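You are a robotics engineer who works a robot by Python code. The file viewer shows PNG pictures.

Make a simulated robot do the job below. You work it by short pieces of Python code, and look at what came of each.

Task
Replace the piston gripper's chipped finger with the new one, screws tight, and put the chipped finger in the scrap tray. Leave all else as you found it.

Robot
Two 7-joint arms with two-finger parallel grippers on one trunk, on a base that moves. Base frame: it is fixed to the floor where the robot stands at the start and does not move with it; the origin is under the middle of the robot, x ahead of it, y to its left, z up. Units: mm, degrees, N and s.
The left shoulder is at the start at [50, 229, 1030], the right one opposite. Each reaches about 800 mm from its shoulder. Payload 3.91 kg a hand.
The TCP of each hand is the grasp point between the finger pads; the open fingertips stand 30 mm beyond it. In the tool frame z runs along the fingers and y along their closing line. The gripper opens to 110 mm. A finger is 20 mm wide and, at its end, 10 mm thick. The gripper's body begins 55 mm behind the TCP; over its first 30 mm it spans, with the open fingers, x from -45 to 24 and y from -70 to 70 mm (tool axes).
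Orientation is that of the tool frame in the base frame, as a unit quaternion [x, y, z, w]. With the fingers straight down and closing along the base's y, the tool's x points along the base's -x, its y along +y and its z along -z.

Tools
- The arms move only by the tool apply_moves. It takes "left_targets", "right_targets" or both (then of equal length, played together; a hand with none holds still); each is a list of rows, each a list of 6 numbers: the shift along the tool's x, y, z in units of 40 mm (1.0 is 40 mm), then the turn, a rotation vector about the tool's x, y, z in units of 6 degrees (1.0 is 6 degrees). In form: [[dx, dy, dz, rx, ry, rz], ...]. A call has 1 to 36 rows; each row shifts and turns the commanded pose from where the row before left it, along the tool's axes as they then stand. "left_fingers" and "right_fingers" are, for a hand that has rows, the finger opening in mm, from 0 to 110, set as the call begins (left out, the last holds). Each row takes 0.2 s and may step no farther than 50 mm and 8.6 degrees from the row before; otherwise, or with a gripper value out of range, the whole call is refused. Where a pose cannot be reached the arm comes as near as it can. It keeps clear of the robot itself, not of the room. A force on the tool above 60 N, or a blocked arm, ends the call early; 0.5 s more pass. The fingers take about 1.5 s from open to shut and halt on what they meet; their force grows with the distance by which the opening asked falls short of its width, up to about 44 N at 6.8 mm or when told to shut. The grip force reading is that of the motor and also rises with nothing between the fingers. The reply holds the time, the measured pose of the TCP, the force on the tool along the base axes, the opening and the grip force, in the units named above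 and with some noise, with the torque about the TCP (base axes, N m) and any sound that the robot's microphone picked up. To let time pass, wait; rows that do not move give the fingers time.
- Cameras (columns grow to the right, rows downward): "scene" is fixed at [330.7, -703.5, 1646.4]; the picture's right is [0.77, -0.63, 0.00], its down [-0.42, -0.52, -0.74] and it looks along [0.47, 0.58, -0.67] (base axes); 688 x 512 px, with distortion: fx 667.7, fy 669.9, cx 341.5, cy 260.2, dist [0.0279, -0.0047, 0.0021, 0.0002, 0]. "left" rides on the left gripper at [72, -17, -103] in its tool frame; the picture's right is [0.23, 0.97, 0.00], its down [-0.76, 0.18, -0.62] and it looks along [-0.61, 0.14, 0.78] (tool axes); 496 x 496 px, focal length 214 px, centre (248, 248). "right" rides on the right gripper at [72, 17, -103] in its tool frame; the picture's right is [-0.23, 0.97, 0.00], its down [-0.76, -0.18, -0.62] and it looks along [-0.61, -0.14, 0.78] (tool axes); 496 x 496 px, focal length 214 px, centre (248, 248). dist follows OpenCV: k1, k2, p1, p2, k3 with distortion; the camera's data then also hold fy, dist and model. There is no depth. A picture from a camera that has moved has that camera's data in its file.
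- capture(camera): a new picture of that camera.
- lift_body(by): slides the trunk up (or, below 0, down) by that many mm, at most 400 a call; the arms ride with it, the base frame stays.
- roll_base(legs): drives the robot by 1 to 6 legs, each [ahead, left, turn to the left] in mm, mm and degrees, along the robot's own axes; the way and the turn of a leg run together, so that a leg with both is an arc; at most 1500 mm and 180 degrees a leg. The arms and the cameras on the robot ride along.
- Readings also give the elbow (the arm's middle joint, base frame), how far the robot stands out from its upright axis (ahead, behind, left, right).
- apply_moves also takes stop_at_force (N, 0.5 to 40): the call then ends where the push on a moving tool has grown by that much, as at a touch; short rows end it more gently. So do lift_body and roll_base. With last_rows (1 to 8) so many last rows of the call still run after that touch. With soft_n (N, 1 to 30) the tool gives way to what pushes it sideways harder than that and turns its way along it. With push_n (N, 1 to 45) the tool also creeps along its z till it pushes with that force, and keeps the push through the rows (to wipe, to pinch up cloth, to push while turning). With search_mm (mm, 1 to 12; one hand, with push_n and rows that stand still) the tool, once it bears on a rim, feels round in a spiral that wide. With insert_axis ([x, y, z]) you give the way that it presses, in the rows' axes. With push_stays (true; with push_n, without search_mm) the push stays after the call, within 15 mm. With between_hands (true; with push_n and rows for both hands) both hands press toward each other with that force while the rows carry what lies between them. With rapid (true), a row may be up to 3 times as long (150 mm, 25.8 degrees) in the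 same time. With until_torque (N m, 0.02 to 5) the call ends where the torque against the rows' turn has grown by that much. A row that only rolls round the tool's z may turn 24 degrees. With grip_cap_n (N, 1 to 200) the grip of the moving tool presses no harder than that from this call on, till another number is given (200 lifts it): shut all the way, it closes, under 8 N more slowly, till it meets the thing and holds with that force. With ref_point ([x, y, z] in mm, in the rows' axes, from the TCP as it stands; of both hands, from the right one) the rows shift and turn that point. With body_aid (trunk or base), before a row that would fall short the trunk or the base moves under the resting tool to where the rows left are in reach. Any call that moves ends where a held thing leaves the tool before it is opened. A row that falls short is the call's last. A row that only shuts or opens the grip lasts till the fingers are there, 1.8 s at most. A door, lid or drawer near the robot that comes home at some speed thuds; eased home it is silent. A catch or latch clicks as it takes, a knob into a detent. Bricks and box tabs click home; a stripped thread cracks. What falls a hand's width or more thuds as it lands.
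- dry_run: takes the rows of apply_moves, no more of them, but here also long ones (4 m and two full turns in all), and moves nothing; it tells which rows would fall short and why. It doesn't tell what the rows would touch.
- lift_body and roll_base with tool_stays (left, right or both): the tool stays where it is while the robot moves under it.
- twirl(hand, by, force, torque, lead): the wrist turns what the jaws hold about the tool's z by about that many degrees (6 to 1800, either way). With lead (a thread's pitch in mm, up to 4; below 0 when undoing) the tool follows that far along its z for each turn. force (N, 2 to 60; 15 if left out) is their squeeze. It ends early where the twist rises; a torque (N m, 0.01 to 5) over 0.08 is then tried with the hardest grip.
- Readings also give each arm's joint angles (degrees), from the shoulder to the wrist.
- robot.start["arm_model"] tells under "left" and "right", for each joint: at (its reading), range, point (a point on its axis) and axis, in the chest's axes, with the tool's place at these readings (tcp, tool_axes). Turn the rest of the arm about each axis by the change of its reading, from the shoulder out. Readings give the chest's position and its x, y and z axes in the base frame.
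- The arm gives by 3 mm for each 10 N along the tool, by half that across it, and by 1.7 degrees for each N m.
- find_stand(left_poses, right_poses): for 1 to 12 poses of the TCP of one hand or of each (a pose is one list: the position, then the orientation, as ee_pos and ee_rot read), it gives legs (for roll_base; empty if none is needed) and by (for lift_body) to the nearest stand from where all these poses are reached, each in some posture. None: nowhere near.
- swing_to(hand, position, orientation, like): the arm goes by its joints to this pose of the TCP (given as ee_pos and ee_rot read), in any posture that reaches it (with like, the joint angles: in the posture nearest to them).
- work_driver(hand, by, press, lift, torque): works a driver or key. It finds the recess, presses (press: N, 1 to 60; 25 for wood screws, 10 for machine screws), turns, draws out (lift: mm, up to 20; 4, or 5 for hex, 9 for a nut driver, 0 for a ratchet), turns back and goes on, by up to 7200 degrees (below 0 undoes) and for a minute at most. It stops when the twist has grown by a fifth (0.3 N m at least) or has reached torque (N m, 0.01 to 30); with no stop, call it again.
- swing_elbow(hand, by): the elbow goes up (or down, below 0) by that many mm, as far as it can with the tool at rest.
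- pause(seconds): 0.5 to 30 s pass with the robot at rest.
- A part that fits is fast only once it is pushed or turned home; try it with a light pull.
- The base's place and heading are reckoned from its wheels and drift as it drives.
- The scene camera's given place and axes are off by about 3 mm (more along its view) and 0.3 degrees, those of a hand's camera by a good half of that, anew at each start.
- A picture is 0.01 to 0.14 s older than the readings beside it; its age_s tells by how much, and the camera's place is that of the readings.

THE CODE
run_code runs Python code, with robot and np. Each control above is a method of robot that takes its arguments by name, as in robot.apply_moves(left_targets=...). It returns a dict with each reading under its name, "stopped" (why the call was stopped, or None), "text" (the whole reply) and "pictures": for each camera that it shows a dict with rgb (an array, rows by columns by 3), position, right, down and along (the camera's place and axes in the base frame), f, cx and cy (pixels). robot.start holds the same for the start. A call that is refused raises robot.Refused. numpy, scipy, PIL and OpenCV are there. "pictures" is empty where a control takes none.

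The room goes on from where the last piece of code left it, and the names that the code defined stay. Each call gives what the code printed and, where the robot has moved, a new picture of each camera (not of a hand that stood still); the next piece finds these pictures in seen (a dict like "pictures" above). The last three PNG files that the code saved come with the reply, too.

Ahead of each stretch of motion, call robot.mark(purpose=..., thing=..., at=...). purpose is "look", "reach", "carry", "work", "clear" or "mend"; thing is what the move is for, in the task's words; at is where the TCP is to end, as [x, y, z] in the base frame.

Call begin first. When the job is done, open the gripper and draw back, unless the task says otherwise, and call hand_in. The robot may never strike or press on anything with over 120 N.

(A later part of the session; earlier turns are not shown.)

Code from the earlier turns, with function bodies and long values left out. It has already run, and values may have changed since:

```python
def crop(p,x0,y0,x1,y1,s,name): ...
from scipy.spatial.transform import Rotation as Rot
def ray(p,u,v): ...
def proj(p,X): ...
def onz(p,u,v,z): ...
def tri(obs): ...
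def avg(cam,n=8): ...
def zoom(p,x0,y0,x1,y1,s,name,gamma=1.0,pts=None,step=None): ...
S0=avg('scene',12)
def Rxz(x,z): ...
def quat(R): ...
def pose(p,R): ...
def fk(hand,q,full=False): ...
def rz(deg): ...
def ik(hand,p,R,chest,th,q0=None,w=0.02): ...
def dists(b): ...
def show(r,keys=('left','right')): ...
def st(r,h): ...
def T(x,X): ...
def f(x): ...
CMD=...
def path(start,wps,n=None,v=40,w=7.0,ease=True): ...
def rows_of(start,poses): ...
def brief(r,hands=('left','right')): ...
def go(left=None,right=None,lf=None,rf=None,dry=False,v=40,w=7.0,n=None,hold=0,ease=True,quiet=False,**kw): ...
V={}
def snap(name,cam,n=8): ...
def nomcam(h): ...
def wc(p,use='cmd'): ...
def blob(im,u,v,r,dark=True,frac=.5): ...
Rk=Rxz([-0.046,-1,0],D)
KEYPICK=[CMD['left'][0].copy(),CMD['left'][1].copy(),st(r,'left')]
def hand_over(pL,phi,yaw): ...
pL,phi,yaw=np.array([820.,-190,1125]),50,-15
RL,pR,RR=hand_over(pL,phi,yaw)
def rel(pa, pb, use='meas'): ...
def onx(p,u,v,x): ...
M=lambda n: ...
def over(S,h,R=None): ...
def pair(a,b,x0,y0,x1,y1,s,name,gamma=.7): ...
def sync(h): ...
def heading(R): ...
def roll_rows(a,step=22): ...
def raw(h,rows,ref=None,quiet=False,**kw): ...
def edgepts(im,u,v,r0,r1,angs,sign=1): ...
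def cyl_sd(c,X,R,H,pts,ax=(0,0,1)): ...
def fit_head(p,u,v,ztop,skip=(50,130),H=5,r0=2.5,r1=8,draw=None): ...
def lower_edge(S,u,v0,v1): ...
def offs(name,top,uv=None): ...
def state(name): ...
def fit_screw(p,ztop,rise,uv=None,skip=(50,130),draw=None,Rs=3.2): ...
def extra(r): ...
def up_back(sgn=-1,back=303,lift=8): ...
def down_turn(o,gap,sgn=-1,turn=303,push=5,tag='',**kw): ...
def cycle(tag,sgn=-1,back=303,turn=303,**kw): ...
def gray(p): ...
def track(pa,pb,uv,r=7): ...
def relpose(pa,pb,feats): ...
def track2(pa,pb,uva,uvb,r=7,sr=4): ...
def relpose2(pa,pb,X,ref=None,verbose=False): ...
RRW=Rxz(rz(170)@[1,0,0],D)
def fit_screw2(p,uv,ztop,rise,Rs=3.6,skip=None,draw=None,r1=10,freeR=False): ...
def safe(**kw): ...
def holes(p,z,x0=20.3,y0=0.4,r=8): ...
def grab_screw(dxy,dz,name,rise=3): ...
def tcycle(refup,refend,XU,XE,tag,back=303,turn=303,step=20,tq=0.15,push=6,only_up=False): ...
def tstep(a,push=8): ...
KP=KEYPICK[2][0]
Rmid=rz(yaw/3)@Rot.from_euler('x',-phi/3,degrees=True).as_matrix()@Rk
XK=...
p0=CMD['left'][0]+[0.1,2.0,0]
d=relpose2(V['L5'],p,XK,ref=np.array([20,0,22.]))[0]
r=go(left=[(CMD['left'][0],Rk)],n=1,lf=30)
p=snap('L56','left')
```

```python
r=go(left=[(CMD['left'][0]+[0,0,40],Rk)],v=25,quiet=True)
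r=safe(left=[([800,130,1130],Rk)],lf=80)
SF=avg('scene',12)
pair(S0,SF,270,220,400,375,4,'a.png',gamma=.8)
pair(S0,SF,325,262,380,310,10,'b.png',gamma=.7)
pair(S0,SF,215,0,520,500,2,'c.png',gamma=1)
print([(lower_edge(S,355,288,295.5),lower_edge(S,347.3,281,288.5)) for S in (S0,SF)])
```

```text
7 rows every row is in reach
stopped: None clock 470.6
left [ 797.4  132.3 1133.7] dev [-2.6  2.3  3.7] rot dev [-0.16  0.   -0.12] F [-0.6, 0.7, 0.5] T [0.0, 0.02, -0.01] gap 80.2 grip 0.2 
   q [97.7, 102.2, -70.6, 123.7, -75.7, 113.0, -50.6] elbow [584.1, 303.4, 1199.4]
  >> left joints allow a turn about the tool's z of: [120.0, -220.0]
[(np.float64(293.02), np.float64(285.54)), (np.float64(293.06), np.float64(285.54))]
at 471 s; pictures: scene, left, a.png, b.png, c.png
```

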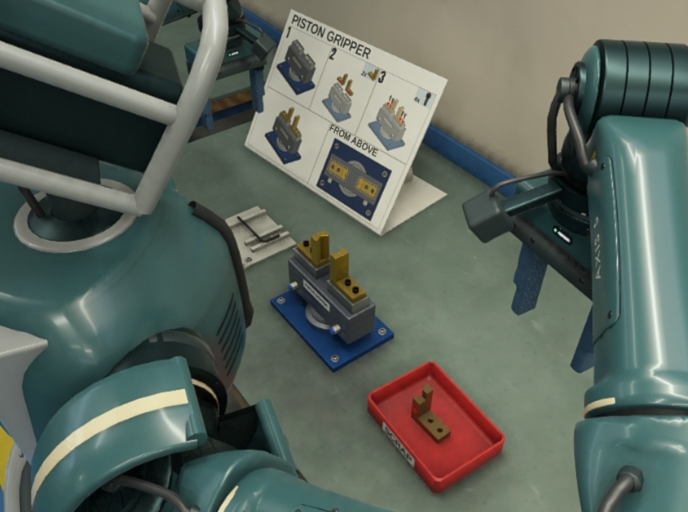

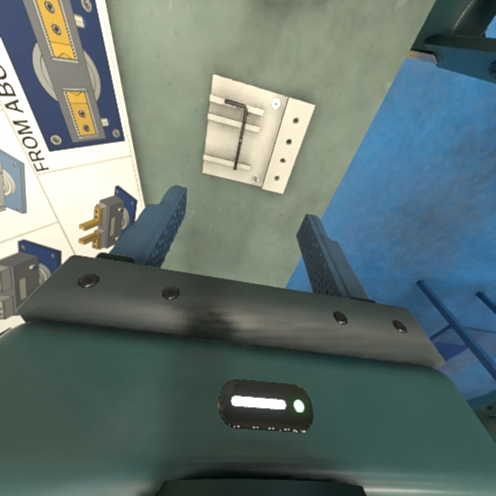

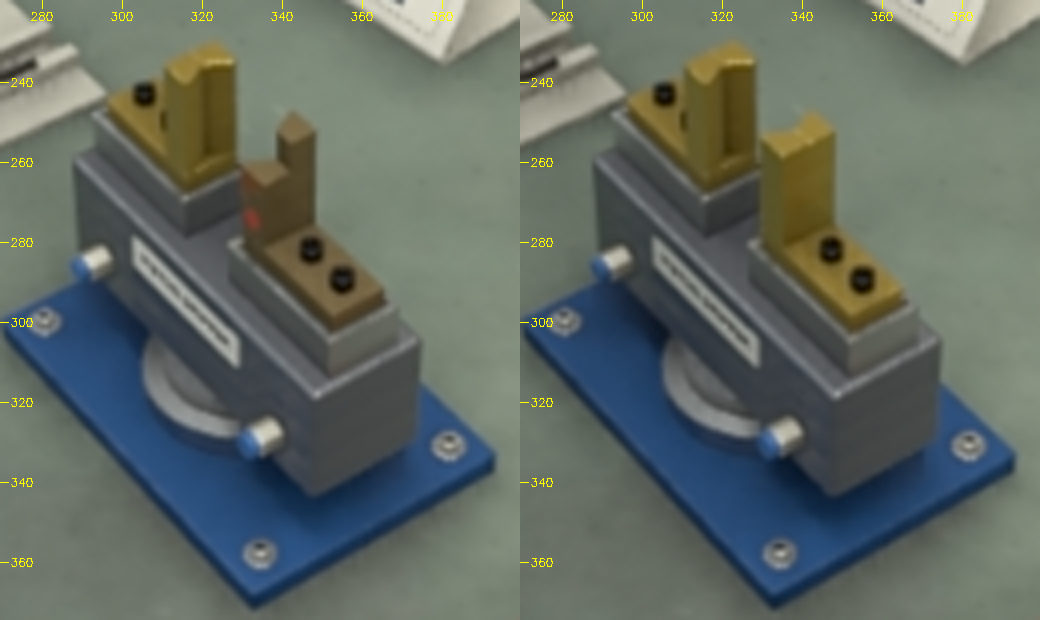

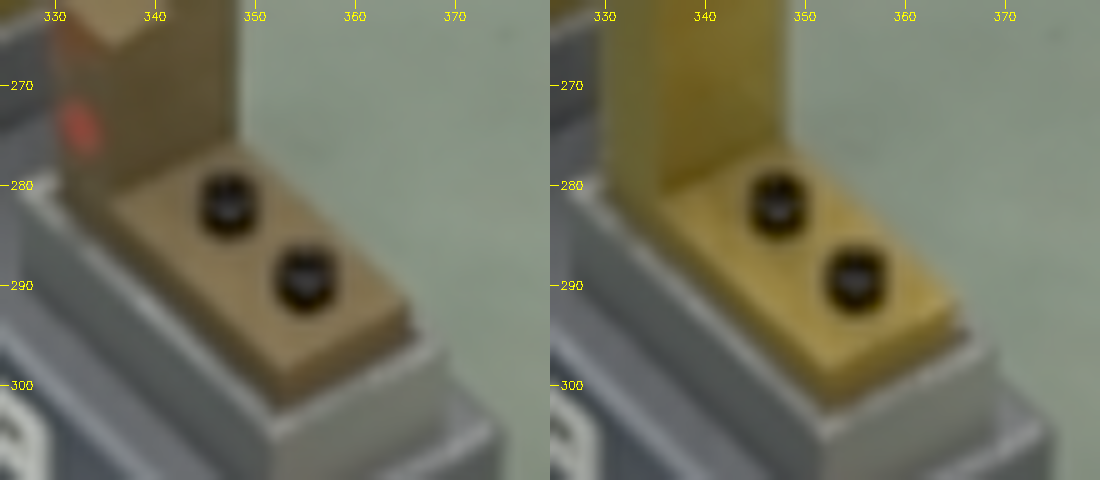

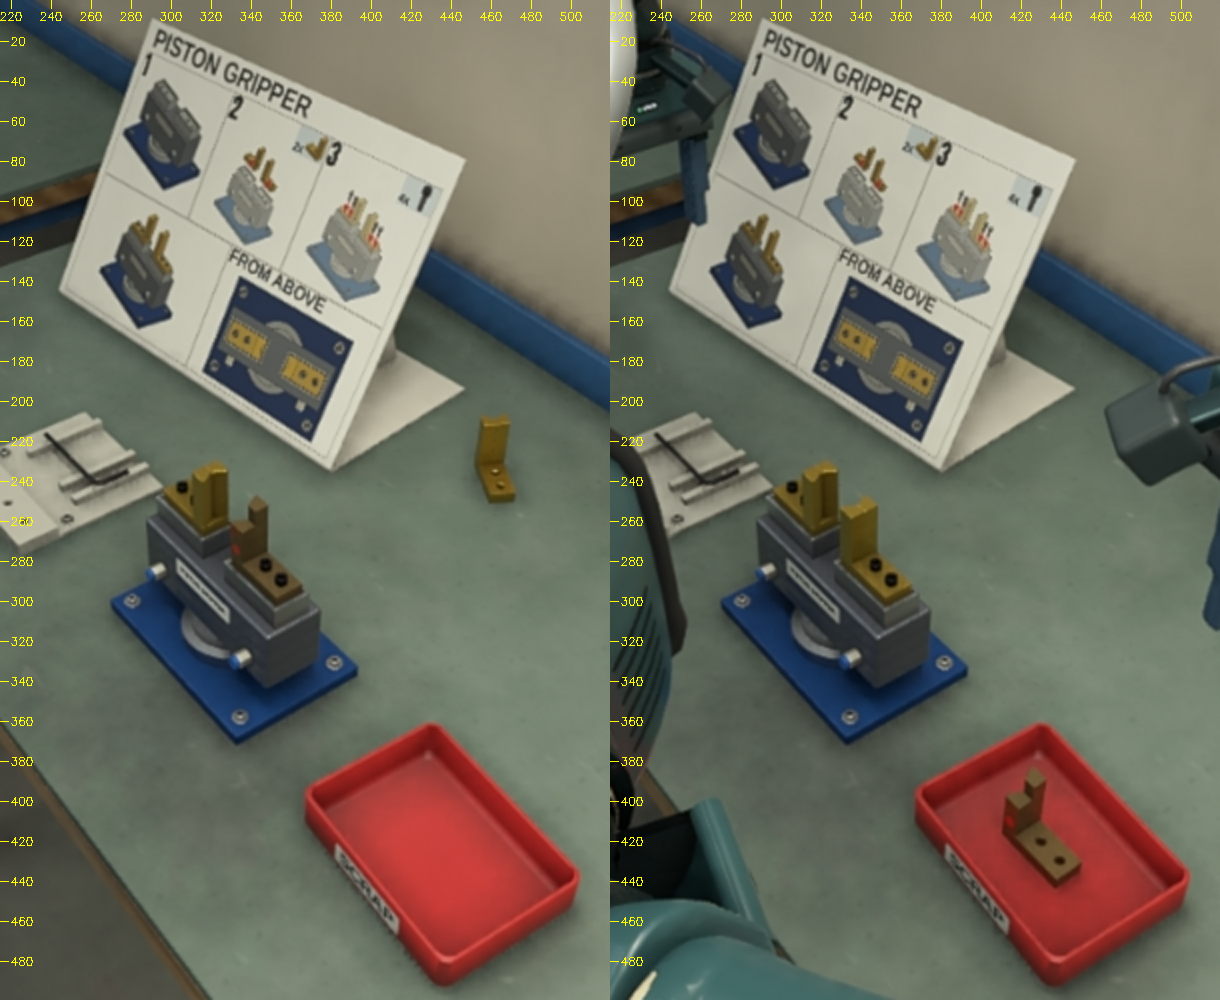

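Request:
hand_in()

```text
Handed in.
```

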